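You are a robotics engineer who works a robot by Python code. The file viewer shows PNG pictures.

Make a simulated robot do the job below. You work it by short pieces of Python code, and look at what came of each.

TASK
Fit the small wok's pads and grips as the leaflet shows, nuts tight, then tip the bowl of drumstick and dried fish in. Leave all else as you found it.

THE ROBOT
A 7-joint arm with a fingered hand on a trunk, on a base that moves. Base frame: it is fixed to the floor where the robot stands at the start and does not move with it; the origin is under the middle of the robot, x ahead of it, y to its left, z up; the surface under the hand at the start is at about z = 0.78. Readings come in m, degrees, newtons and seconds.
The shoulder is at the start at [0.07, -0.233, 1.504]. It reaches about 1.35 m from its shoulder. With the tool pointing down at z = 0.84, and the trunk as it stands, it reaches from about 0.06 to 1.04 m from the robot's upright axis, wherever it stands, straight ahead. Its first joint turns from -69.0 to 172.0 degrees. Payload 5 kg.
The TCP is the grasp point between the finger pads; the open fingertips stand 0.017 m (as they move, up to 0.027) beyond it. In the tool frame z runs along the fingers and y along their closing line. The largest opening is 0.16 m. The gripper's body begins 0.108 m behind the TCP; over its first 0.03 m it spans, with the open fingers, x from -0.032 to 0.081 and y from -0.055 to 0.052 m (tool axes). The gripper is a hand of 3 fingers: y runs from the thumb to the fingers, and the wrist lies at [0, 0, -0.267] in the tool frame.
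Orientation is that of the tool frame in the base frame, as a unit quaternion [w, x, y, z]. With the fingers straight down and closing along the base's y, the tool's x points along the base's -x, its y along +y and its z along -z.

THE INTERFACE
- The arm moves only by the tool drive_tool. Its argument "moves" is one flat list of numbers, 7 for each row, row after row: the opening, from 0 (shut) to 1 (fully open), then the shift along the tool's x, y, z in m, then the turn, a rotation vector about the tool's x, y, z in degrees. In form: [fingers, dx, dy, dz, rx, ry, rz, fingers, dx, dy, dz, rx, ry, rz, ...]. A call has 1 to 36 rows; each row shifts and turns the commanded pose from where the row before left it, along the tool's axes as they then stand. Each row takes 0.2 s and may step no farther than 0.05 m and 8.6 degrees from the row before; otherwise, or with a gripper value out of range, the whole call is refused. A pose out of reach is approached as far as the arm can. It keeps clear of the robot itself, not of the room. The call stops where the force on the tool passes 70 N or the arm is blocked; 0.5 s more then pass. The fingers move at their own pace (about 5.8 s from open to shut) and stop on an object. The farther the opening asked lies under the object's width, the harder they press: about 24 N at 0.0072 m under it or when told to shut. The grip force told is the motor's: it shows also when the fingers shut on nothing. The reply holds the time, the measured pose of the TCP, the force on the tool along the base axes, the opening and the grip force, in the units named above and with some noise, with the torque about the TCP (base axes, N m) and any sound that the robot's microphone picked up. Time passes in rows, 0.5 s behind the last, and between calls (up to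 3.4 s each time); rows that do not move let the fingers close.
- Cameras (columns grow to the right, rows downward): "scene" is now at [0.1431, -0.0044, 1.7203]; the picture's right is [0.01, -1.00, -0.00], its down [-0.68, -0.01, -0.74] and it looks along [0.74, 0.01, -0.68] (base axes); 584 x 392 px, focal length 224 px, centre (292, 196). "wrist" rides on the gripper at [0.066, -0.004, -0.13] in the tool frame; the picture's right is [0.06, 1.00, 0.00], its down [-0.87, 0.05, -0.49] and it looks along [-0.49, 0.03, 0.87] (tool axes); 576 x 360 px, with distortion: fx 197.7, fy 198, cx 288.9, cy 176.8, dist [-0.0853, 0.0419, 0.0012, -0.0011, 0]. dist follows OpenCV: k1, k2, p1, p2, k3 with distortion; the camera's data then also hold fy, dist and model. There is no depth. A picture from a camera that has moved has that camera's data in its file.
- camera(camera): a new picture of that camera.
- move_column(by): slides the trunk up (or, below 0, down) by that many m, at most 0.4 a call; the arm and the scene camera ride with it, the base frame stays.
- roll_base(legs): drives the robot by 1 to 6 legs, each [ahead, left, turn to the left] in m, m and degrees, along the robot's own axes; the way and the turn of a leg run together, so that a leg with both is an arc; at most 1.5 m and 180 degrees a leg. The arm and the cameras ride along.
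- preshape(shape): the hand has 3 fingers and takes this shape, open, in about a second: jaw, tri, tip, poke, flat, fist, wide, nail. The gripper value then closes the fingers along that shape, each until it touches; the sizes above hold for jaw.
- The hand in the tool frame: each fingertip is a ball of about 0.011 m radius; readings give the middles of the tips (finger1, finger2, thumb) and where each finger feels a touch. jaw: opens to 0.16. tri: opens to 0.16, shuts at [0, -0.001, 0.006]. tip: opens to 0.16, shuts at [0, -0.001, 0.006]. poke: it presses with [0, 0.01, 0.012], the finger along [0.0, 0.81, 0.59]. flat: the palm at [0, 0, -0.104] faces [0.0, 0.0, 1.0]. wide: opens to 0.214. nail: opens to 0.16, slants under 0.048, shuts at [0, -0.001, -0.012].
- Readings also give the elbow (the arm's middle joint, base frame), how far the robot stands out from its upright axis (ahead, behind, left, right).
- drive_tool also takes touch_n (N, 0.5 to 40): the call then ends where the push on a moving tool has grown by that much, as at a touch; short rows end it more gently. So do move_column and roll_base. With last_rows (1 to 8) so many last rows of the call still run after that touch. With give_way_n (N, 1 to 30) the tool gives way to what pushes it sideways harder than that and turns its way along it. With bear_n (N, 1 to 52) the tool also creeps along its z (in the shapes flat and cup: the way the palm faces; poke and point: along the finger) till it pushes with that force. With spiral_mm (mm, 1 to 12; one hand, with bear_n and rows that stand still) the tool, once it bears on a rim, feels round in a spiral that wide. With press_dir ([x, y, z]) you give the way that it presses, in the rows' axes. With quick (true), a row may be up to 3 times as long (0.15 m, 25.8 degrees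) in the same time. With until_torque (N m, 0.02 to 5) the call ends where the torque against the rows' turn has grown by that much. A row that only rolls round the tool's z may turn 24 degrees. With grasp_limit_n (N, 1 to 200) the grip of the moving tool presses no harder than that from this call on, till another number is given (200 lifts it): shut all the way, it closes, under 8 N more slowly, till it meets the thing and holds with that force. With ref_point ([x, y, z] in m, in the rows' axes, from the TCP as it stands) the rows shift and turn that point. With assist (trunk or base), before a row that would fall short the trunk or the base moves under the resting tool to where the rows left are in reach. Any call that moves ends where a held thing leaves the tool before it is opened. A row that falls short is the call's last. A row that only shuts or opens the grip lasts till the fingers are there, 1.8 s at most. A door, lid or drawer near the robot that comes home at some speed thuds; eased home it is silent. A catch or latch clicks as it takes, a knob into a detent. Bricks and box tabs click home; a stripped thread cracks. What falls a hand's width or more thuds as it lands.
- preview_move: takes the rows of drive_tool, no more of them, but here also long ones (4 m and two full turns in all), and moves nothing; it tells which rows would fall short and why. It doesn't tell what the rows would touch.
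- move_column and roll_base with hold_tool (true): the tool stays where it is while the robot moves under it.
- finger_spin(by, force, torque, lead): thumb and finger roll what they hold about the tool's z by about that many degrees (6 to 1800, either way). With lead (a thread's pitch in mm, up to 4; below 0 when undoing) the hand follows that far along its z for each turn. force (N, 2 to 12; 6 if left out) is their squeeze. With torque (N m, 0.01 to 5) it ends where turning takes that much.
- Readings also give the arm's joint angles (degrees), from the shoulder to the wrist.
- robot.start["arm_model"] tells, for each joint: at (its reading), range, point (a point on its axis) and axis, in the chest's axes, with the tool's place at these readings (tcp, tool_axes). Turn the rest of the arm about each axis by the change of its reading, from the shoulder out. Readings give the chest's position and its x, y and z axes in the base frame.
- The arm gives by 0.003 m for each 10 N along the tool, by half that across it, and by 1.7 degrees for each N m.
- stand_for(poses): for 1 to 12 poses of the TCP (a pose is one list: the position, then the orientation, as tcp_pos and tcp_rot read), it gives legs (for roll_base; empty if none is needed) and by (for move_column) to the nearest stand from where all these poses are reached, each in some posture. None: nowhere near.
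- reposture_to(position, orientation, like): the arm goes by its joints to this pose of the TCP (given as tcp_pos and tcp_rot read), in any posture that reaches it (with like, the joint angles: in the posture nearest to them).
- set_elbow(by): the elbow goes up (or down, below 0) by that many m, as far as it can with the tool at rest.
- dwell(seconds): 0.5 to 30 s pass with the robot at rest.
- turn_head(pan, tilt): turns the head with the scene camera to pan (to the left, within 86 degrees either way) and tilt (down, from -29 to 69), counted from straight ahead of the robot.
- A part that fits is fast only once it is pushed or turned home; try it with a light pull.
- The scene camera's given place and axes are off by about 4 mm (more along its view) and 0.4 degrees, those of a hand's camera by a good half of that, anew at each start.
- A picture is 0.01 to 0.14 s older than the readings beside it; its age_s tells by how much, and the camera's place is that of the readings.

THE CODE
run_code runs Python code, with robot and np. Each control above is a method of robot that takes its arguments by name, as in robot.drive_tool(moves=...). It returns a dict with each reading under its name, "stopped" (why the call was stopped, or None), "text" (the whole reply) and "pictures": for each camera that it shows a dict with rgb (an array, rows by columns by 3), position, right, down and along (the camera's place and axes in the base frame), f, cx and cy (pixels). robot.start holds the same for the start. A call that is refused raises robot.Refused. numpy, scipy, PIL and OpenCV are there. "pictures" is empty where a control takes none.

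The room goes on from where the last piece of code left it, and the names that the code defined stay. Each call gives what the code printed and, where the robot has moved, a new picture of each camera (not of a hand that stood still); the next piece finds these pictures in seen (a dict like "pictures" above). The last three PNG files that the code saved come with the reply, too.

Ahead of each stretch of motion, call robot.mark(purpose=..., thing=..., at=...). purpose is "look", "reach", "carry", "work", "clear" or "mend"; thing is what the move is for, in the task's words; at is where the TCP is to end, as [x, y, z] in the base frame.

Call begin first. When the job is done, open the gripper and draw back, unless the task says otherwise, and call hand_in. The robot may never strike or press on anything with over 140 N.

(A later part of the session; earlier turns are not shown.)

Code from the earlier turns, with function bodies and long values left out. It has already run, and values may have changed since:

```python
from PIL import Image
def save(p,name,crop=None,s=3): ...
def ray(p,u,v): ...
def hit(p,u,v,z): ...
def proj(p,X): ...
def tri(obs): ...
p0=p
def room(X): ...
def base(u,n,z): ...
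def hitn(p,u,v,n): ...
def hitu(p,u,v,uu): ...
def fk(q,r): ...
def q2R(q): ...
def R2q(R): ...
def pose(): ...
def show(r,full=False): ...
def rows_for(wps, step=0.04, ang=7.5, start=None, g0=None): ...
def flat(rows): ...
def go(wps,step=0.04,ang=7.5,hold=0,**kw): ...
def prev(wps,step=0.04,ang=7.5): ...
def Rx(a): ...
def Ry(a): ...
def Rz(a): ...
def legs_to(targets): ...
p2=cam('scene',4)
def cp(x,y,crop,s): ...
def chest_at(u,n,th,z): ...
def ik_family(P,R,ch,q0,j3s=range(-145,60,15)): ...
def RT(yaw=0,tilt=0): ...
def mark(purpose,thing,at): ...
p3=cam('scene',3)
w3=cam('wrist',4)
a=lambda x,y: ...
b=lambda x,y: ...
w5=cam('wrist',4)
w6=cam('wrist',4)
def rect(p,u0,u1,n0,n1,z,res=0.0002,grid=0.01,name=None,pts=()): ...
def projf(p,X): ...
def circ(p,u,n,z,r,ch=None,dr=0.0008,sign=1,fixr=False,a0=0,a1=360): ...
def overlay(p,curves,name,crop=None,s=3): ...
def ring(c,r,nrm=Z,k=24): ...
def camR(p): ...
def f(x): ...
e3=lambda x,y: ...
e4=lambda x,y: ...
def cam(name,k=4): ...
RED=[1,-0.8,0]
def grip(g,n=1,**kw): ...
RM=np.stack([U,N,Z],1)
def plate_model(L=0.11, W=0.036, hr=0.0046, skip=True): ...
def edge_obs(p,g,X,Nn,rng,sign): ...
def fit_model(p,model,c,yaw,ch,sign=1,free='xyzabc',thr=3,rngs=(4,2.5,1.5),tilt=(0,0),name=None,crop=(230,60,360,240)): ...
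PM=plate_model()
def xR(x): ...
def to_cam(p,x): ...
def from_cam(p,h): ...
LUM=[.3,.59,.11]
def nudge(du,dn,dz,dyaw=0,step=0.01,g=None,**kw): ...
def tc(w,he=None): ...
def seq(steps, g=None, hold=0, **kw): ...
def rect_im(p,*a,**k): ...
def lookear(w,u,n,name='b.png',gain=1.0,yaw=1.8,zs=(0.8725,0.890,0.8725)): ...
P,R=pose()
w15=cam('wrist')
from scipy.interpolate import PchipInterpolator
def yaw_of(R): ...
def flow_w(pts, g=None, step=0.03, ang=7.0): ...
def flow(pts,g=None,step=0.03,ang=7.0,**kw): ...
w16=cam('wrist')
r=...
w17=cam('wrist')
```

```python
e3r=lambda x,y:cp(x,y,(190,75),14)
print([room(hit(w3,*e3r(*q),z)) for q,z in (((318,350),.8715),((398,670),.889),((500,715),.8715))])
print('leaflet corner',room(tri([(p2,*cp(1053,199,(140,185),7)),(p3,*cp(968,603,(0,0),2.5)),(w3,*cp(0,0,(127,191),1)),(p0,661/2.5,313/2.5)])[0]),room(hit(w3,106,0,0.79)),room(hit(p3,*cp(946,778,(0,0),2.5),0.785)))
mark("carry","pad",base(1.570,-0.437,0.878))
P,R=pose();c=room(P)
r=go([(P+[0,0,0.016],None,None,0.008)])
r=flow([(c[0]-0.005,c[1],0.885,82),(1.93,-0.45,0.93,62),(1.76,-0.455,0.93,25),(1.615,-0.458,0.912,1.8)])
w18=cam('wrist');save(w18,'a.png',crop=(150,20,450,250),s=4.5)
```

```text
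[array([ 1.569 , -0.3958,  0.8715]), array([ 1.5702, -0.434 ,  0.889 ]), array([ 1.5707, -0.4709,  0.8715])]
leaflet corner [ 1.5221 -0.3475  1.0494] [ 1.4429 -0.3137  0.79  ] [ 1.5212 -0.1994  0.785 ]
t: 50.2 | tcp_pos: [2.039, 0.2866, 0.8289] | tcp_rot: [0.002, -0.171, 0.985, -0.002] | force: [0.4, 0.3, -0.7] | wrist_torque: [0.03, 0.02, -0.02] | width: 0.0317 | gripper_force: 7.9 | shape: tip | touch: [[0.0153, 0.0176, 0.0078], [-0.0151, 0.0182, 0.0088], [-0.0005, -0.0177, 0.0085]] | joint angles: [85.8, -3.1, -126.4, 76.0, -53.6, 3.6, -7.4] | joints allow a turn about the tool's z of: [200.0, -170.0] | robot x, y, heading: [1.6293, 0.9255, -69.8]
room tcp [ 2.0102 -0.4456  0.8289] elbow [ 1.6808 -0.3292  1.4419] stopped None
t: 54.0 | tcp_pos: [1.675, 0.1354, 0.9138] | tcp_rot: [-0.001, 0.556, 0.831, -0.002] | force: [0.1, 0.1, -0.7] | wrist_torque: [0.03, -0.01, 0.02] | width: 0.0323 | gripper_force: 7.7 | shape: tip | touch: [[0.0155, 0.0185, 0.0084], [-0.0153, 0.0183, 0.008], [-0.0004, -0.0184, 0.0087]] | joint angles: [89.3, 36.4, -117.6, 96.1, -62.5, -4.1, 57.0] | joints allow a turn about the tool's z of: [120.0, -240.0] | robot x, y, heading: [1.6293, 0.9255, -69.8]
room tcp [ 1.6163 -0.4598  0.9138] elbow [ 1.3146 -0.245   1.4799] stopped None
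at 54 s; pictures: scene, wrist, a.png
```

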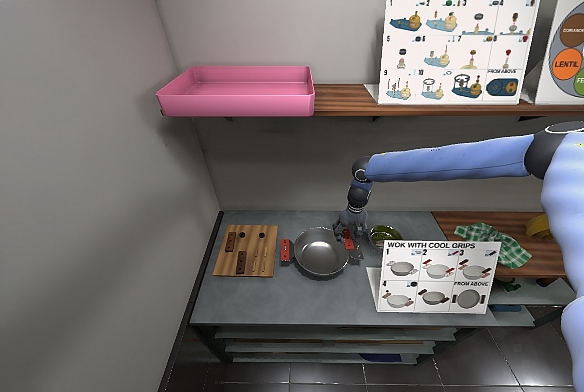

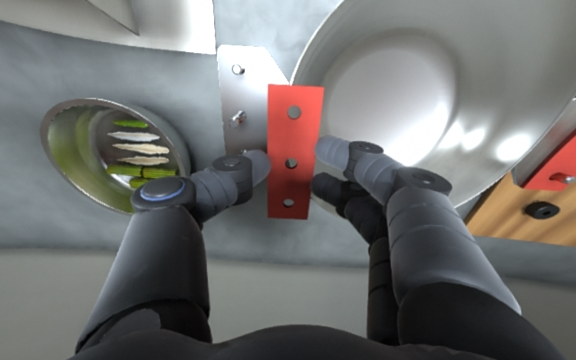

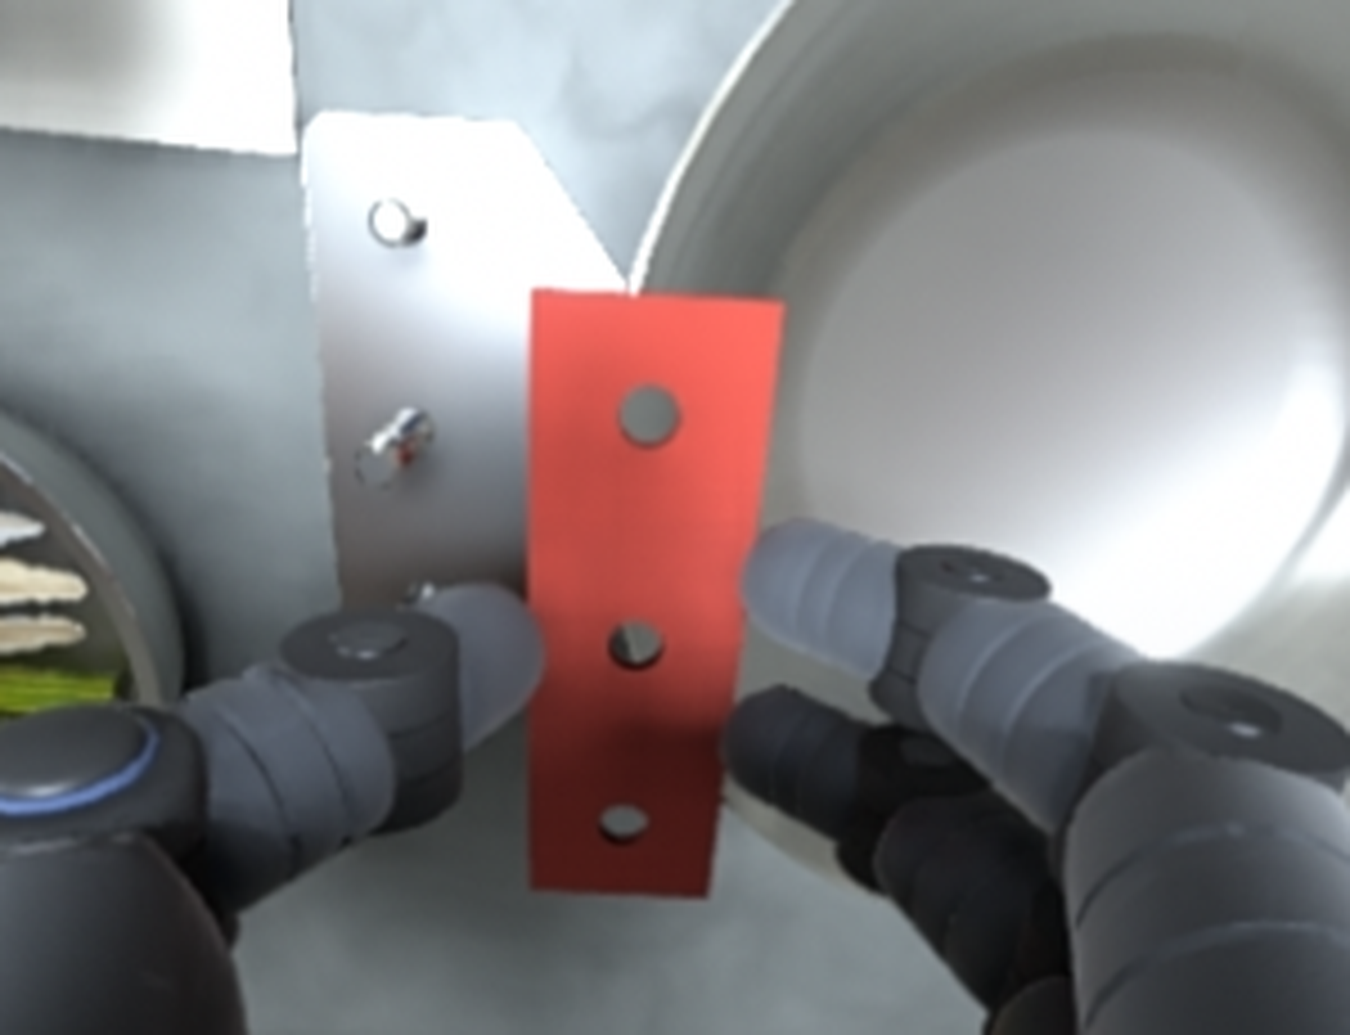

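```python
c=room(w18['P'])+[0.002,0.001,-0.005]
print(fit_model(w18,PM,c,2.3,RED));x18=fit_model(w18,PM,c,2.3,RED,free='xyzc')[0];print(x18)
print(fit_model(w18,PM,x18[:3],x18[5],LUM,sign=0,free='xyzac',rngs=(2,1.5)))
H=to_cam(w18,x18)
e=lambda x,y:cp(x,y,(150,20),4.5)
print(room(hit(w18,*e(390,221),0.8725)),room(hit(w18,*e(379,467),0.890)))
print([room(hit(w18,*e(*q),0.861)) for q in ((305,190),(340,600),(330,112),(505,120))])
lookear(w18,1.570,-0.4365)
save(w18,'a.png',crop=(20,70,220,230),s=7)
```

```text
(array([ 1.6196, -0.4588,  0.9076,  0.6632,  2.1642,  2.3872]), 107, 0.14)
[ 1.6196 -0.4589  0.9072  0.      0.      2.4222]
(array([ 1.6197, -0.459 ,  0.9074,  0.1733,  0.    ,  2.4168]), 93, 0.15)
[ 1.5712 -0.3989  0.8725] [ 1.5727 -0.4374  0.89  ]
[array([ 1.5529, -0.3954,  0.861 ]), array([ 1.5554, -0.4763,  0.861 ]), array([ 1.5581, -0.3827,  0.861 ]), array([ 1.5889, -0.3812,  0.861 ])]
at 54 s; pictures: b.png, a.png
```

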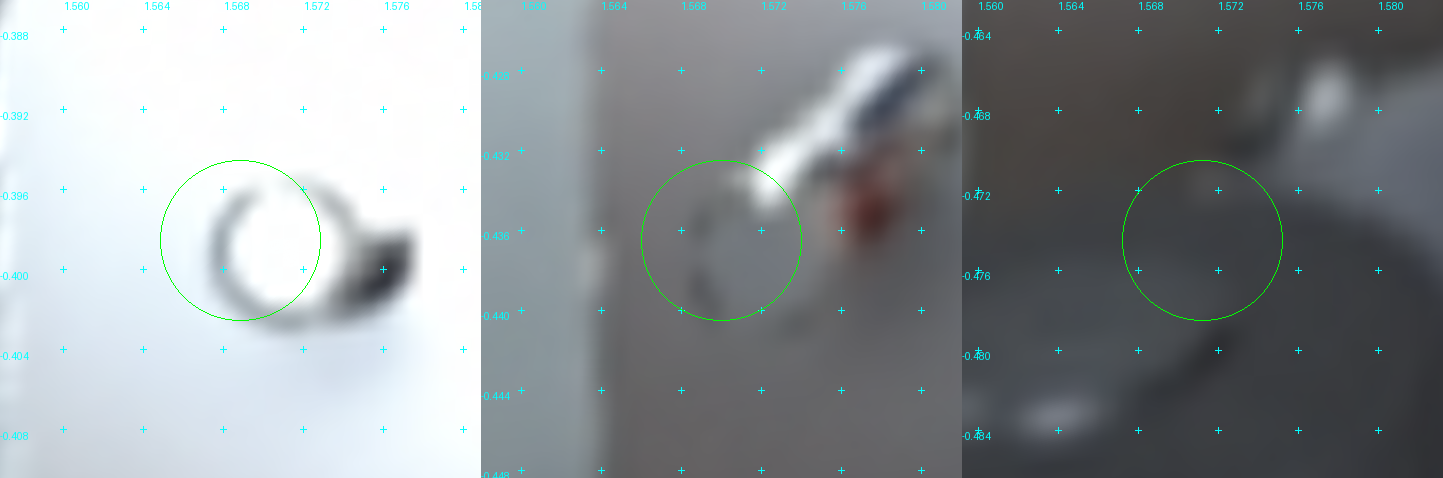

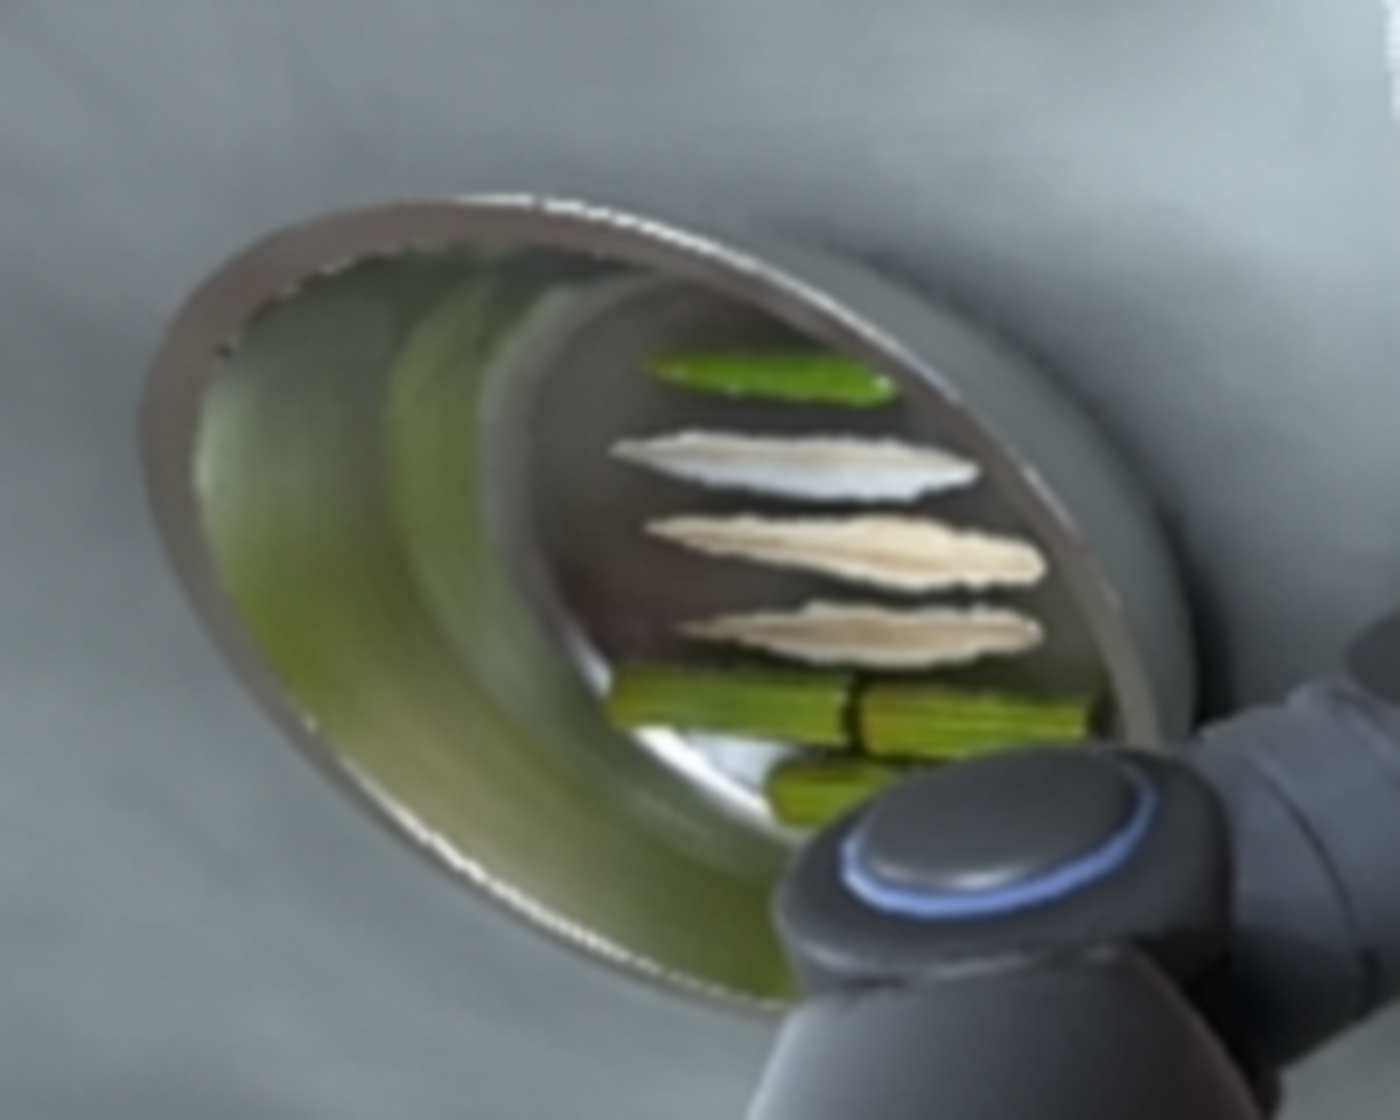

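```python
r=seq([(-0.040,0.0185,-0.003,-0.6,0.012),(-0.007,0.0031,-0.0077,0,0.006)])
w19=cam('wrist');save(w19,'a.png',crop=(230,70,360,230),s=7);x=from_cam(w19,H);print(x)
x=fit_model(w19,PM,x[:3],x[5],RED,free='xyzc')[0];print(x);lookear(w19,*x[:2],gain=1.5,yaw=x[5])
```

```text
t: 55.8 | tcp_pos: [1.6239, 0.1385, 0.9029] | tcp_rot: [-0.001, 0.559, 0.829, -0.003] | force: [-0.4, -0.2, -0.1] | wrist_torque: [0.01, 0.05, -0.01] | width: 0.0323 | gripper_force: 7.8 | shape: tip | touch: [[0.0142, 0.0183, 0.008], [-0.015, 0.0173, 0.0083], [-0.0006, -0.0177, 0.0093]] | joint angles: [89.5, 41.1, -119.4, 98.6, -60.9, -5.2, 54.9] | joints allow a turn about the tool's z of: [120.0, -230.0] | robot x, y, heading: [1.6293, 0.9255, -69.8]
room tcp [ 1.5696 -0.439   0.9029] elbow [ 1.2748 -0.217   1.4796] stopped None
[ 1.5709 -0.4371  0.8958 -0.0041 -0.0695  1.8811]
[ 1.5709 -0.4372  0.8956  0.      0.      1.8748]
at 56 s; pictures: scene, wrist, a.png, b.png
```

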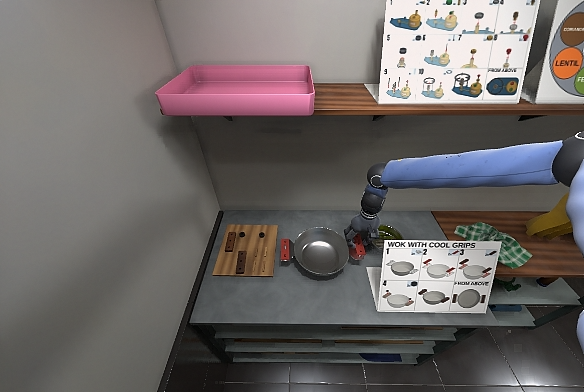

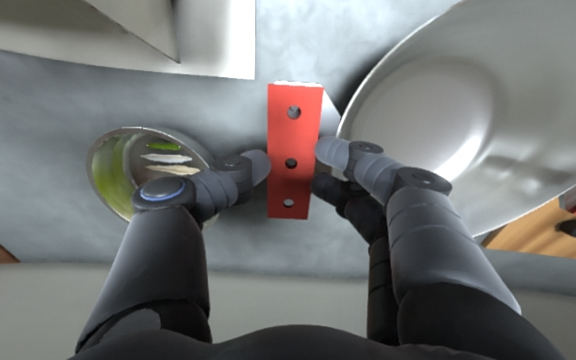

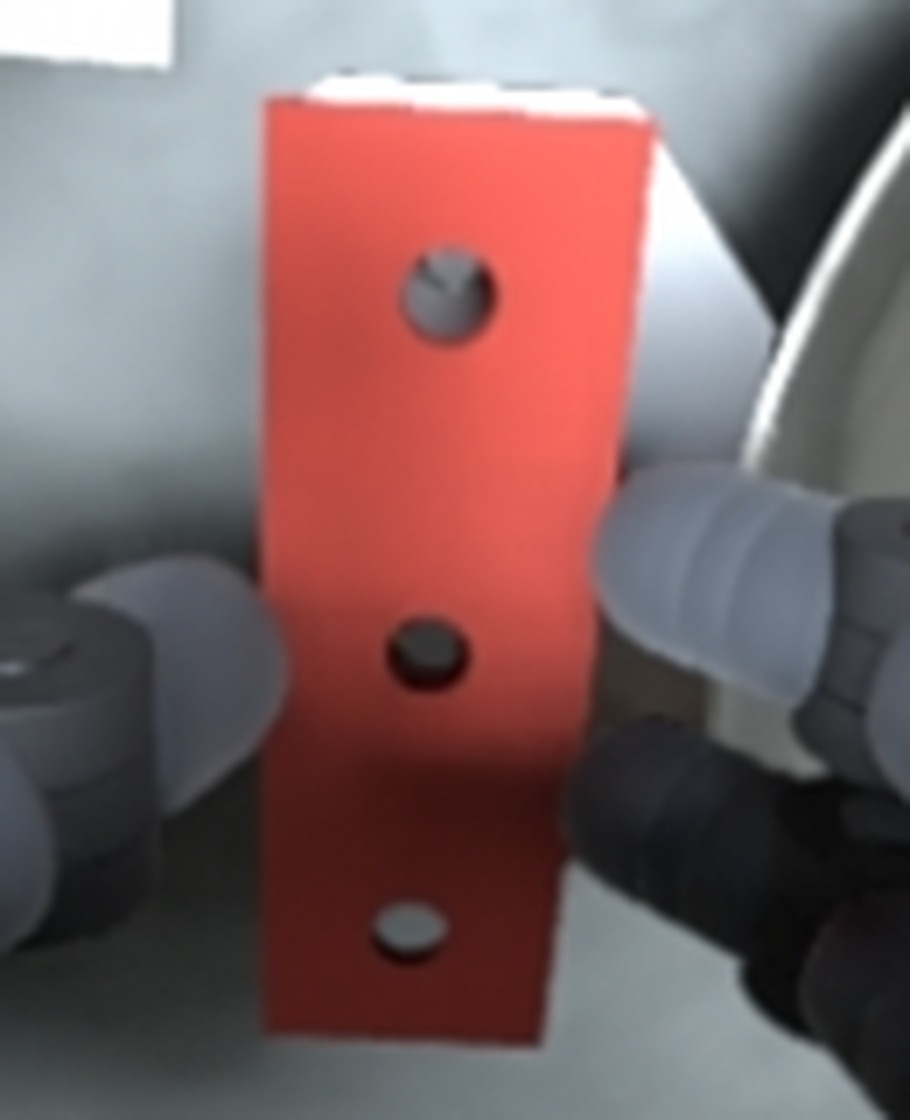

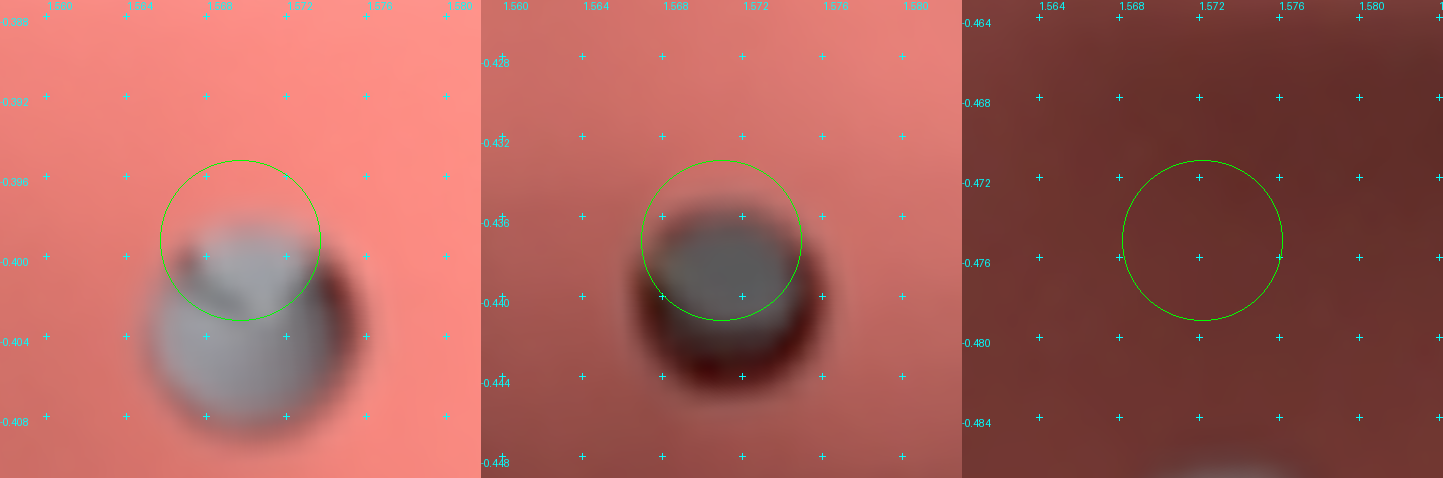

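```python
def chk(model=None,ch=None,sign=1,gain=1.5,zs=(0.8725,0.890,0.8725)):
    w=cam('wrist');save(w,'a.png',crop=(220,60,370,240),s=6);x=from_cam(w,H);print(x)
    f=fit_model(w,model or PM,x[:3],x[5],ch or RED,sign=sign,free='xyzc',rngs=(3,2,1.5));print(f);x=f[0];lookear(w,*x[:2],gain=gain,yaw=x[5],zs=zs);return w,x
r=seq([(0.0005,0.0001,0,0,0.001),(0,0,-0.006,0,0.001),(0,0,-0.008,0,0.002)],touch_n=3)
w20,x=chk()
```

```text
t: 58.3 | tcp_pos: [1.6244, 0.1387, 0.8871] | tcp_rot: [-0.002, 0.559, 0.829, -0.004] | force: [-0.4, -0.1, -0.2] | wrist_torque: [0.01, -0.02, 0.05] | width: 0.0323 | gripper_force: 8.4 | shape: tip | touch: [[0.0149, 0.018, 0.0085], [-0.0153, 0.0182, 0.0075], [0.0005, -0.0177, 0.0093]] | joint angles: [88.3, 40.7, -119.4, 97.6, -60.2, -5.7, 54.4] | joints allow a turn about the tool's z of: [120.0, -230.0] | robot x, y, heading: [1.6293, 0.9255, -69.8]
room tcp [ 1.5701 -0.439   0.8871] elbow [ 1.2791 -0.2162  1.4694] stopped None
[ 1.5709 -0.437   0.8812  0.0748 -0.0972  1.8698]
(array([ 1.5708, -0.4371,  0.8808,  0.    ,  0.    ,  1.7913]), 103, 0.12)
at 58 s; pictures: scene, wrist, a.png, b.png
```

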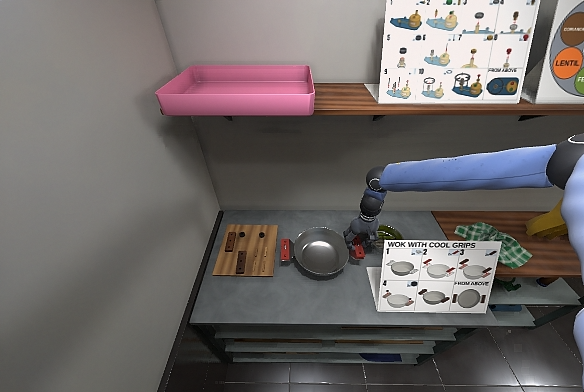

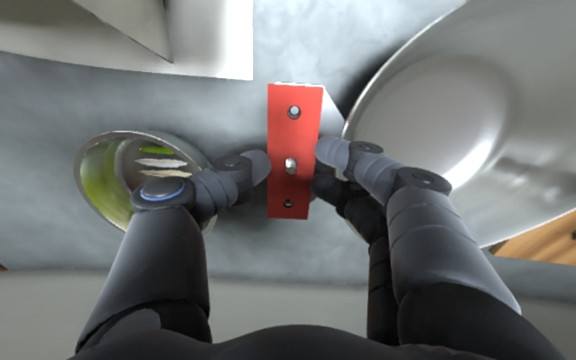

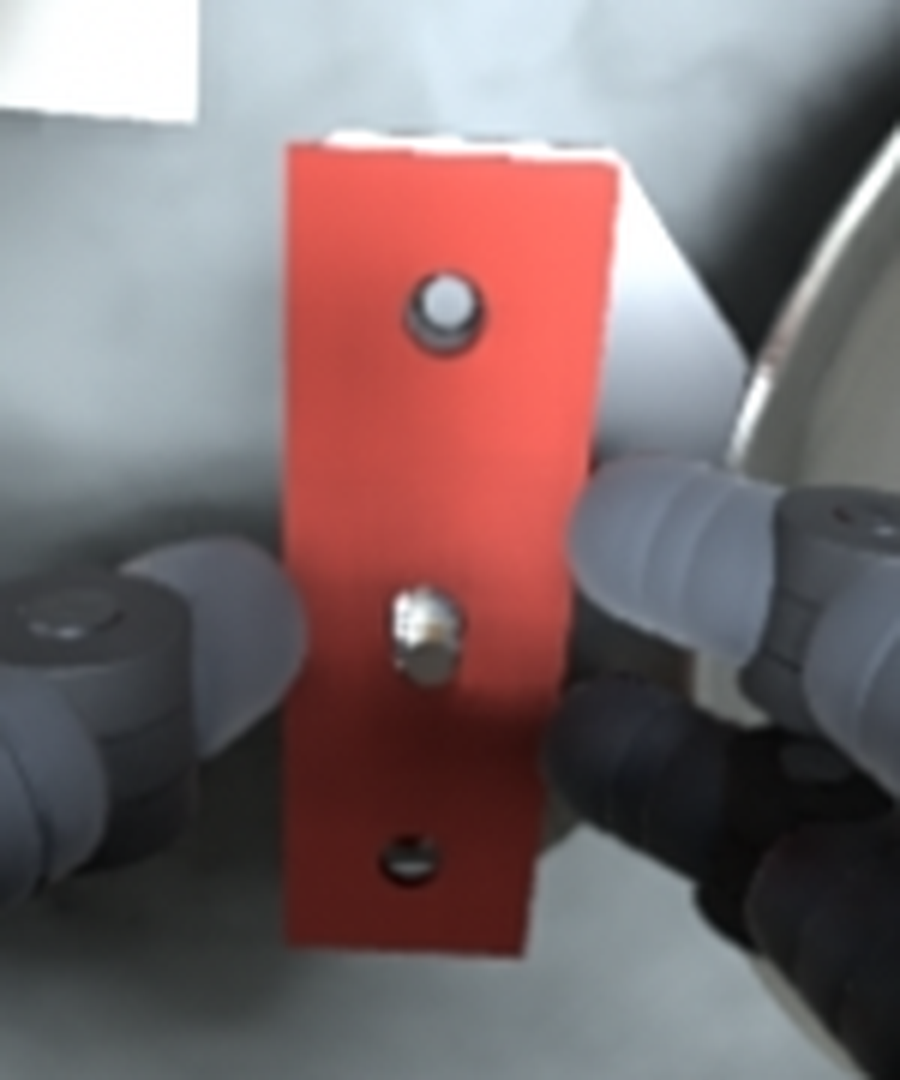

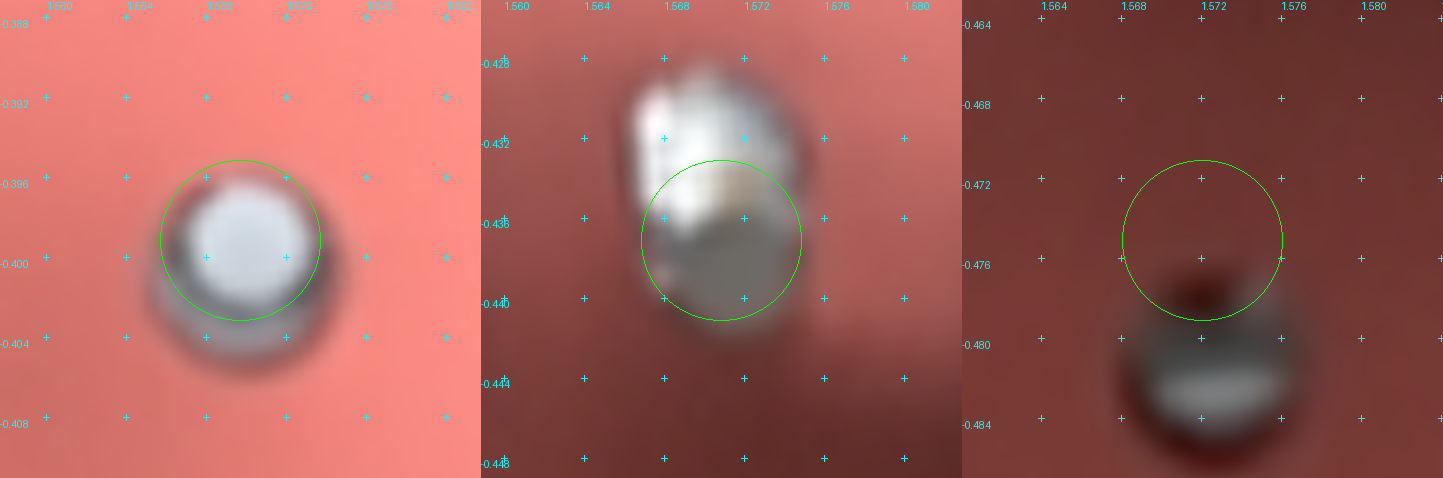

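```python
r=seq([(0.0002,0,-0.0085,0,0.0015)],touch_n=3)
w21,x=chk()
if x[2]<0.8745:
    P,R=pose();mark("clear","pad",P+[0,0,0.04])
    r=go([(None,None,0.32),(P+[0,0,0.04],None,0.32,0.015)])
    w22=cam('wrist');save(w22,'a.png',crop=(210,40,380,230),s=6)
    print(fit_model(w22,PM,[1.571,-0.437,0.866],1.8,RED));print(fit_model(w22,PM,[1.571,-0.437,0.866],1.8,RED,free='xyzc'))
ims=[rect_im(w,2.06,2.2,-0.58,-0.32,0.8105,res=0.00028) for w in (w5,w6,w16)]
Image.fromarray(np.hstack(ims)).save('c.png')
```

```text
t: 59.9 | tcp_pos: [1.6236, 0.1398, 0.8805] | tcp_rot: [-0.002, 0.559, 0.829, -0.004] | force: [0.2, -0.8, 0.0] | wrist_torque: [0.0, 0.0, 0.01] | width: 0.0323 | gripper_force: 8.1 | shape: tip | touch: [[0.0151, 0.0181, 0.0087], [-0.0143, 0.0183, 0.0076], [-0.0004, -0.0174, 0.0081]] | joint angles: [87.7, 40.5, -119.5, 97.1, -59.8, -6.0, 54.1] | joints allow a turn about the tool's z of: [120.0, -230.0] | robot x, y, heading: [1.6293, 0.9255, -69.8]
room tcp [ 1.5697 -0.4376  0.8805] elbow [ 1.2775 -0.2216  1.4642] stopped None
[ 1.5711 -0.4374  0.8741 -0.0131 -0.1324  1.8436]
(array([ 1.571 , -0.4373,  0.8744,  0.    ,  0.    ,  1.8643]), 103, 0.11)
t: 62.0 | tcp_pos: [1.625, 0.1396, 0.9194] | tcp_rot: [0.0, 0.559, 0.829, -0.002] | force: [0.5, 0.0, -0.6] | wrist_torque: [0.0, 0.04, 0.0] | width: 0.0511 | gripper_force: 0.0 | shape: tip | joint angles: [90.4, 41.7, -118.5, 99.8, -62.3, -5.0, 55.4] | joints allow a turn about the tool's z of: [120.0, -230.0] | robot x, y, heading: [1.6293, 0.9255, -69.8]
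room tcp [ 1.571  -0.4383  0.9194] elbow [ 1.2726 -0.2126  1.4857] stopped None
(array([ 1.5718, -0.4373,  0.8641,  0.6265,  2.1549,  1.2191]), 98, 0.18)
(array([ 1.5717, -0.4373,  0.8636,  0.    ,  0.    ,  1.2401]), 96, 0.18)
at 62 s; pictures: scene, wrist, b.png, a.png, c.png
```

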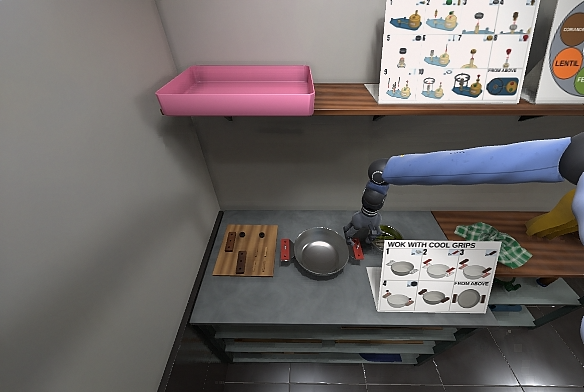

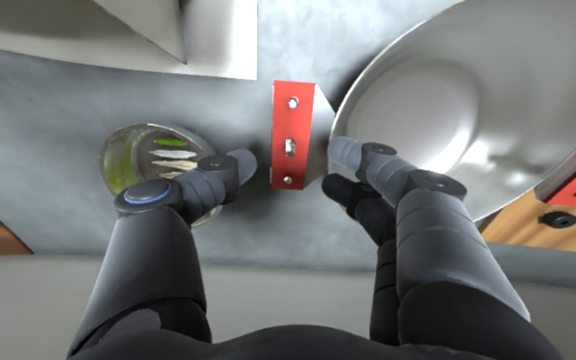

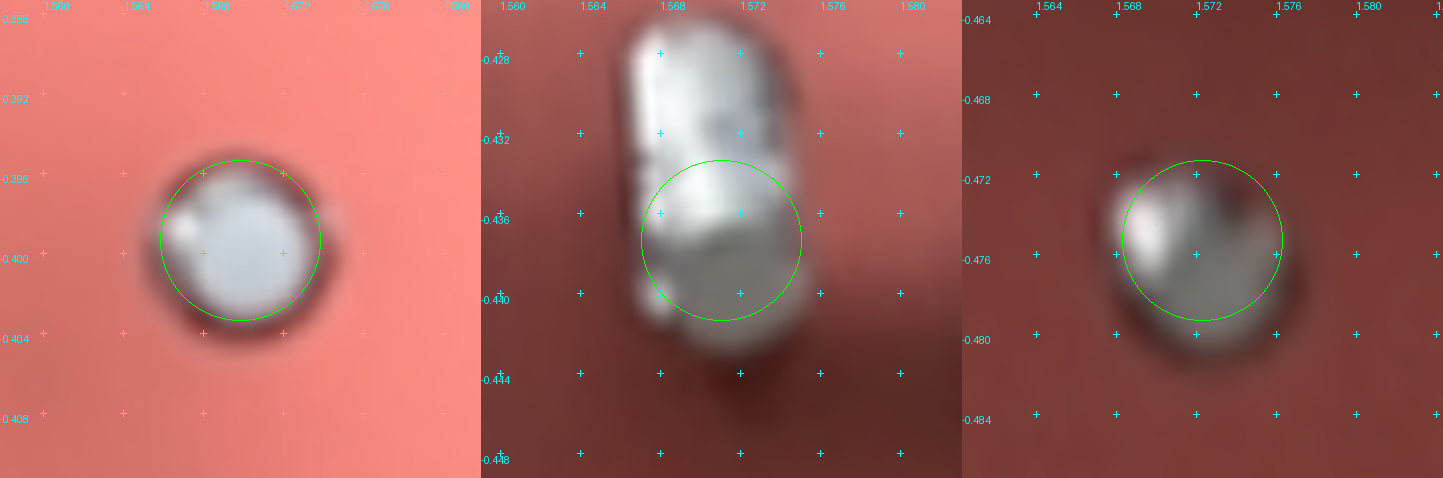

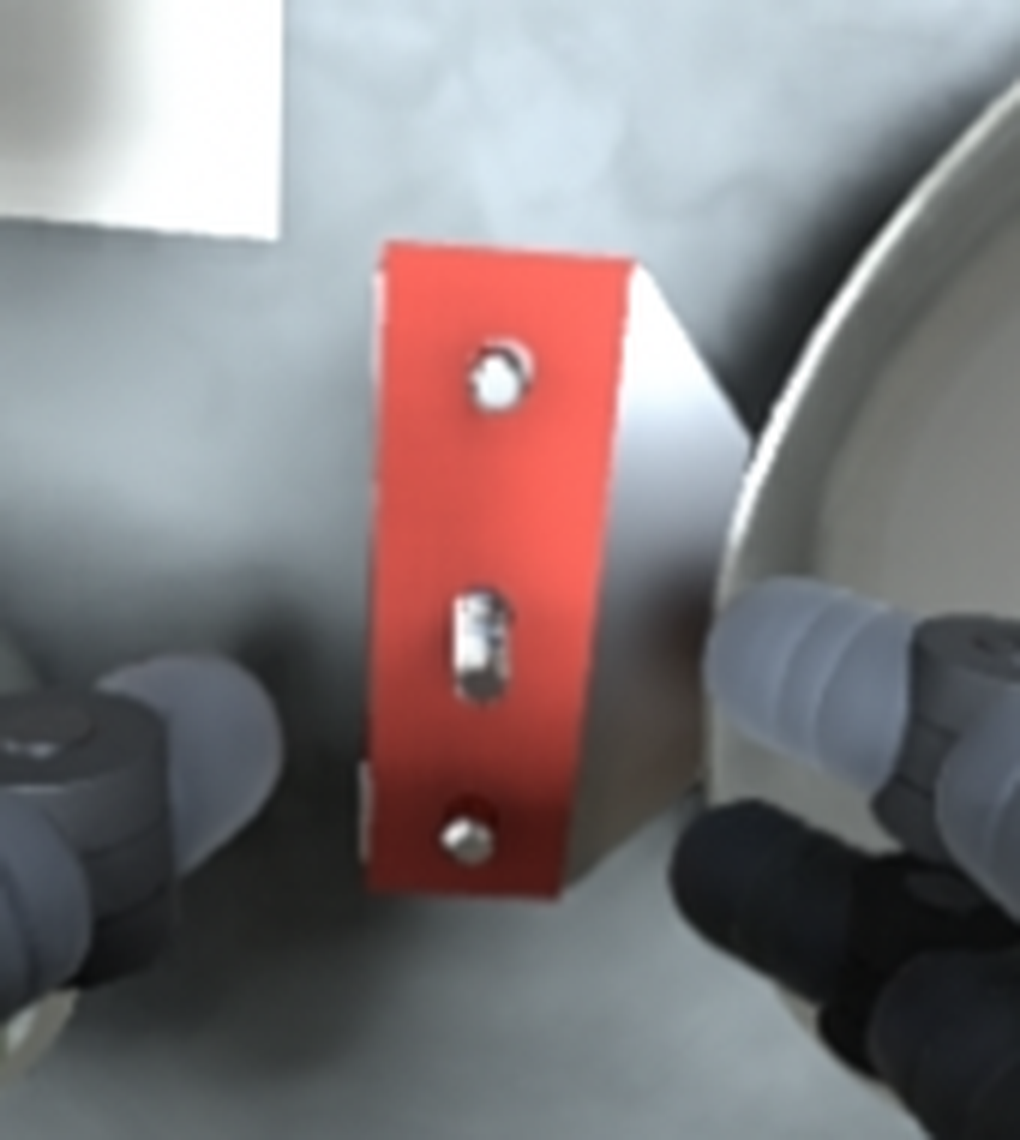

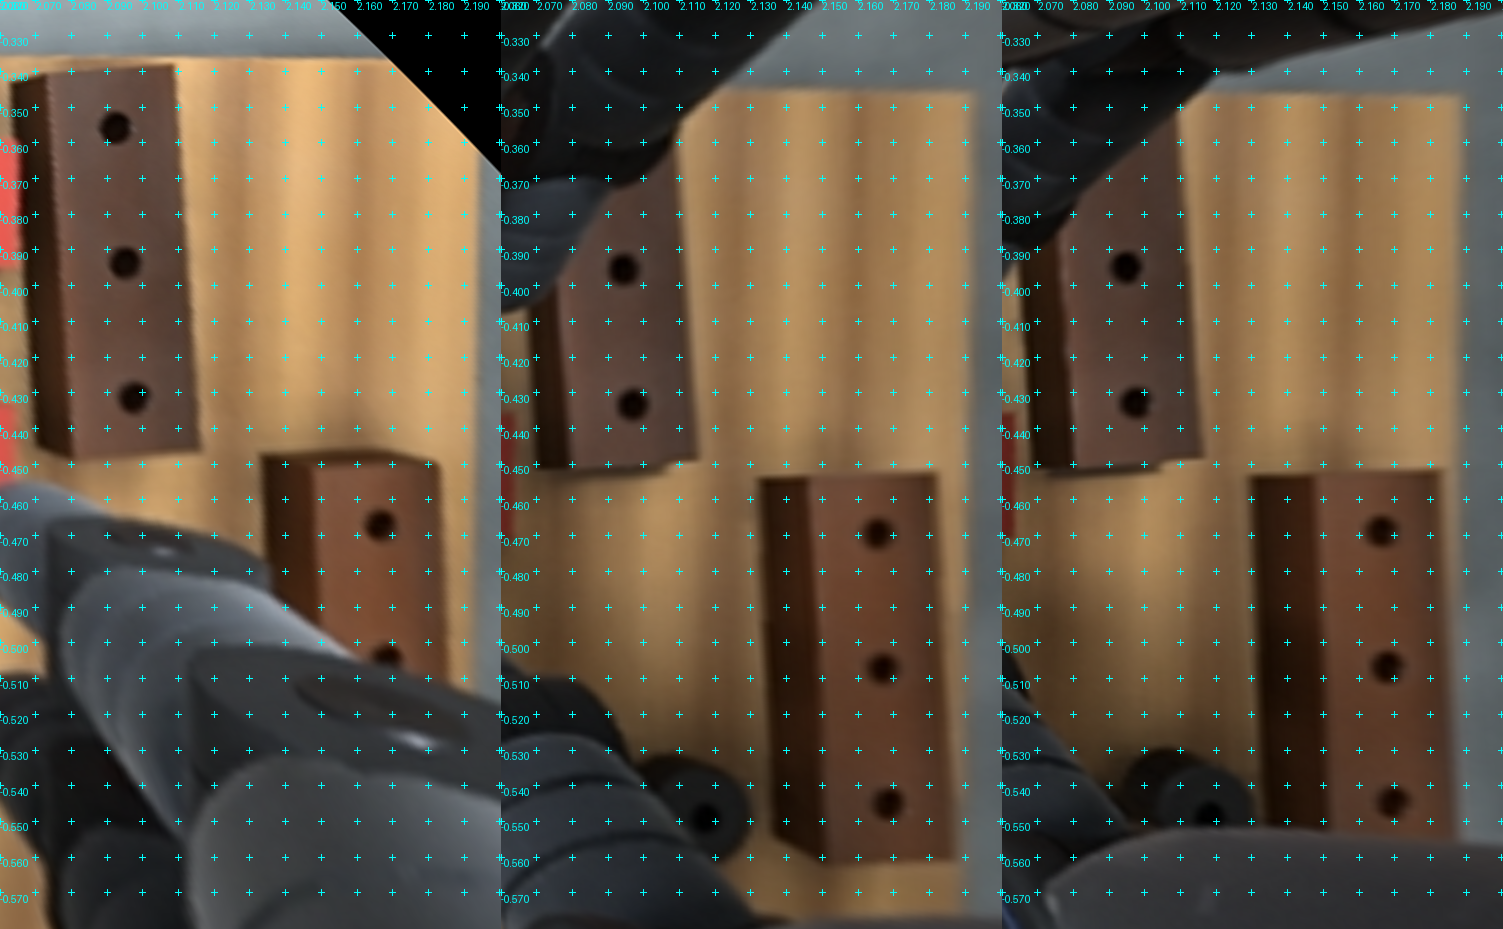

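```python
mark("reach","grip",base(2.095,-0.394,0.812))
r=flow([(1.72,-0.425,0.935,2.5),(1.96,-0.405,0.93,3.5),(2.075,-0.395,0.885,4),(2.0945,-0.394,0.838,4)],g=0.33,step=0.04)
w23=cam('wrist');save(w23,'a.png',crop=(150,40,450,270),s=4.5)
GM=plate_model(hr=0.0044)
print(fit_model(tc(w23),GM,[2.095,-0.394,0.8105],4,LUM,sign=0,free='xyzc',thr=2))
```

```text
t: 65.7 | tcp_pos: [2.0995, 0.3618, 0.8403] | tcp_rot: [0.0, 0.543, 0.84, 0.001] | force: [-1.0, 0.5, -0.5] | wrist_torque: [-0.05, 0.04, 0.0] | width: 0.0527 | gripper_force: 0.0 | shape: tip | joint angles: [79.0, -6.3, -113.6, 73.7, -65.6, -4.7, 77.5] | joints allow a turn about the tool's z of: [100.0, -270.0] | robot x, y, heading: [1.6293, 0.9255, -69.8]
room tcp [ 2.0932 -0.3964  0.8403] elbow [ 1.7149 -0.3156  1.3821] stopped None
(array([ 2.0954, -0.3951,  0.8124,  0.    ,  0.    ,  3.8719]), 93, 0.2)
at 66 s; pictures: scene, wrist, a.png
```

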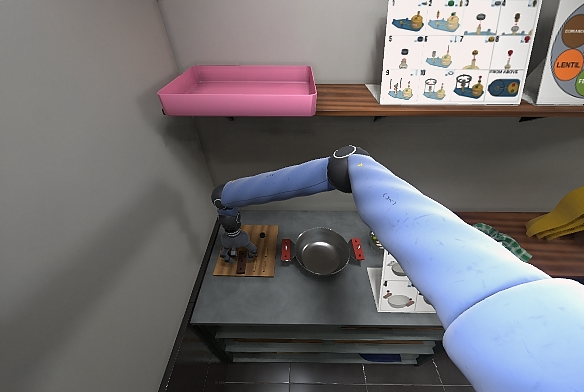

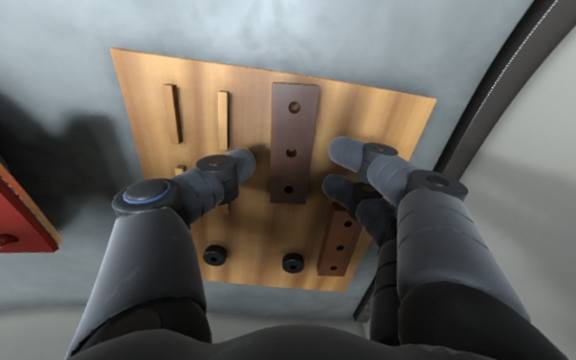

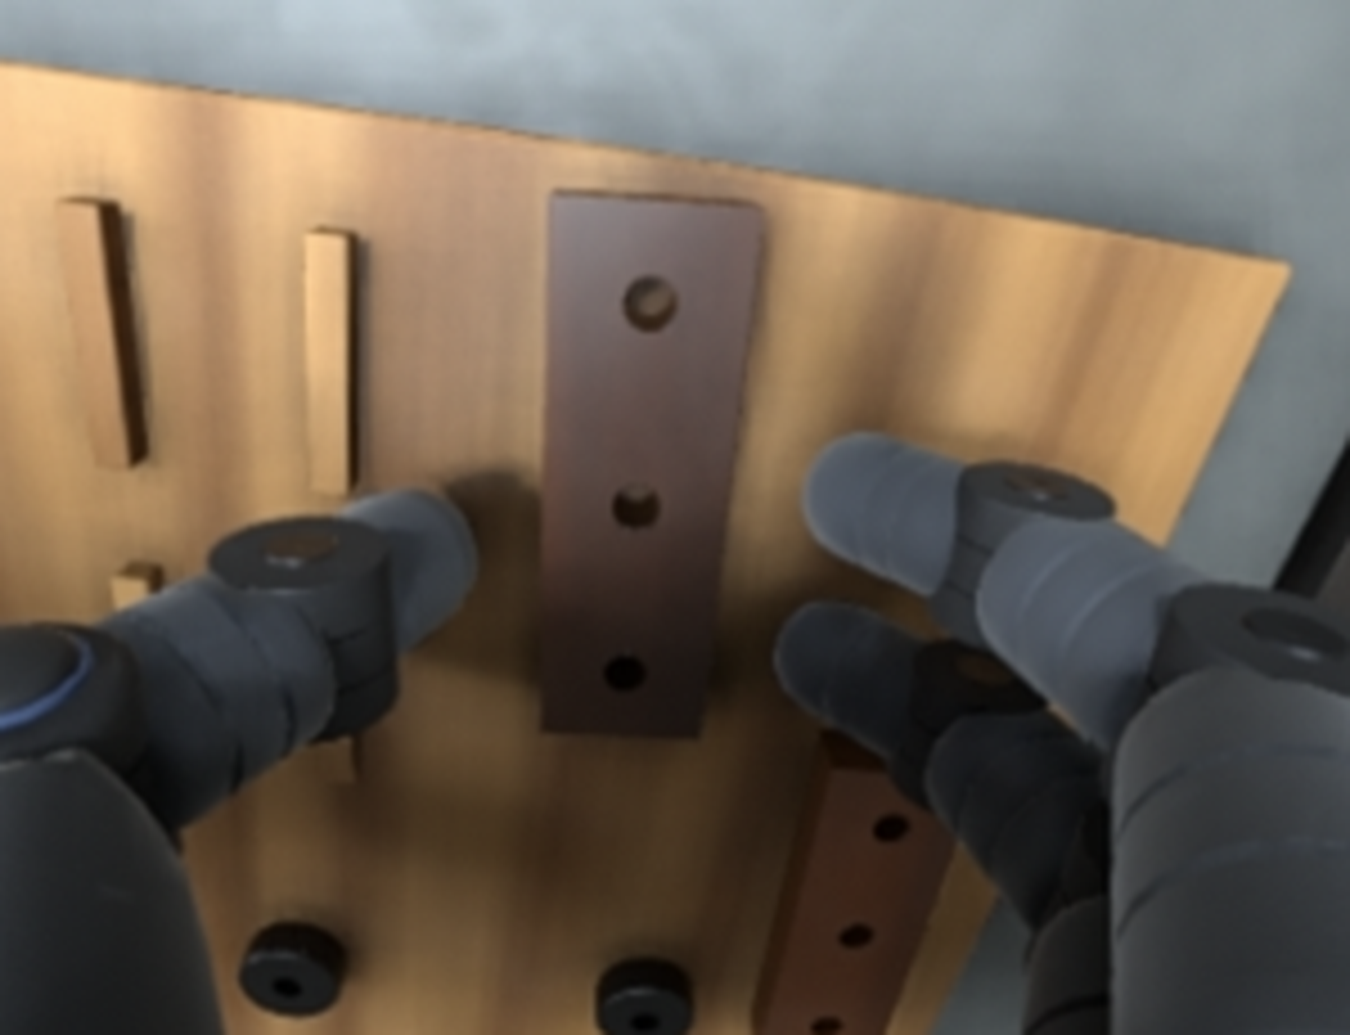

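```python
r=go([(base(2.0935,-0.3958,0.813),RT(3.9),0.33,0.005)],touch_n=4)
r=grip(0.0,2,grasp_limit_n=10)
w24=cam('wrist');x24=fit_model(w24,GM,[2.095,-0.394,0.8115],4,LUM,sign=0,free='xyzc',thr=2);print(x24);H=to_cam(w24,x24[0])
if len(r.get('touch',[]))==3:
    mark("carry","grip",base(1.893,-0.428,0.88))
    P,R=pose();c=room(P)
    r=go([(P+[0,0,0.016],None,None,0.008)])
    r=flow([(c[0]-0.02,c[1]-0.005,0.88,3.6),(2.0,-0.435,0.915,2.4),(1.938,-0.448,0.918,1.8)])
    w25=cam('wrist');save(w25,'a.png',crop=(150,20,450,250),s=4.5);x=from_cam(w25,H);print(x)
    print(fit_model(w25,GM,x[:3],x[5],LUM,sign=0,free='xyzac',thr=2,name='c.png'))
    lookear(w25,1.895,-0.427)
```

```text
t: 67.4 | tcp_pos: [2.0989, 0.364, 0.8105] | tcp_rot: [0.001, 0.539, 0.842, 0.0] | force: [-0.5, -0.5, -0.4] | wrist_torque: [-0.02, 0.03, 0.02] | width: 0.0527 | gripper_force: 0.0 | shape: tip | joint angles: [77.1, -6.8, -114.9, 71.5, -64.0, -5.3, 75.6] | joints allow a turn about the tool's z of: [110.0, -270.0] | robot x, y, heading: [1.6293, 0.9255, -69.8]
room tcp [ 2.0935 -0.3941  0.8105] elbow [ 1.7197 -0.3104  1.362 ] stopped None
t: 69.2 | tcp_pos: [2.0989, 0.3639, 0.8105] | tcp_rot: [0.0, 0.539, 0.842, -0.001] | force: [0.0, 0.3, 0.4] | mean force: [0.08, -0.04, 0.13] | wrist_torque: [0.0, -0.03, -0.02] | width: 0.0331 | gripper_force: 10.3 | shape: tip | touch: [[0.0146, 0.0176, 0.0059], [-0.015, 0.019, 0.006], [-0.0002, -0.0165, 0.0052]] | joint angles: [77.1, -6.8, -114.9, 71.5, -64.0, -5.3, 75.6] | joints allow a turn about the tool's z of: [110.0, -270.0] | robot x, y, heading: [1.6293, 0.9255, -69.8]
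room tcp [ 2.0934 -0.3942  0.8105] elbow [ 1.7197 -0.3104  1.362 ] stopped None
[[0.0149, 0.0274, 0.006], [-0.0151, 0.0267, 0.007], [-0.0001, -0.0268, 0.0034]]
(array([ 2.0969, -0.394 ,  0.8129,  0.    ,  0.    ,  4.545 ]), 102, 0.19)
t: 70.1 | tcp_pos: [2.0992, 0.3659, 0.8283] | tcp_rot: [0.001, 0.539, 0.842, 0.0] | force: [0.1, 0.6, 0.1] | wrist_torque: [-0.02, 0.04, 0.01] | width: 0.0331 | gripper_force: 9.5 | shape: tip | touch: [[0.0147, 0.0182, 0.006], [-0.0155, 0.0187, 0.0063], [0.0004, -0.0168, 0.0054]] | joint angles: [78.1, -6.4, -113.9, 72.9, -65.0, -5.2, 76.4] | joints allow a turn about the tool's z of: [100.0, -270.0] | robot x, y, heading: [1.6293, 0.9255, -69.8]
room tcp [ 2.0944 -0.3924  0.8283] elbow [ 1.7148 -0.3124  1.3728] stopped None
t: 72.4 | tcp_pos: [1.9716, 0.2579, 0.916] | tcp_rot: [-0.002, 0.559, 0.829, -0.001] | force: [0.6, -0.2, -1.0] | wrist_torque: [0.01, -0.01, 0.03] | width: 0.0331 | gripper_force: 10.1 | shape: tip | touch: [[0.0147, 0.0179, 0.006], [-0.0147, 0.0194, 0.0058], [0.0002, -0.0166, 0.0046]] | joint angles: [85.9, 9.1, -112.2, 85.9, -67.2, -2.8, 75.4] | joints allow a turn about the tool's z of: [100.0, -260.0] | robot x, y, heading: [1.6294, 0.9255, -69.8]
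room tcp [ 1.9371 -0.4489  0.916 ] elbow [ 1.5658 -0.3302  1.4506] stopped None
[ 1.9393 -0.45    0.9165  0.0365  0.2072  1.871 ]
(array([ 1.939 , -0.4497,  0.9183,  2.0492,  0.    ,  2.5411]), 104, 0.2)
at 72 s; pictures: scene, wrist, a.png, c.png, b.png
```

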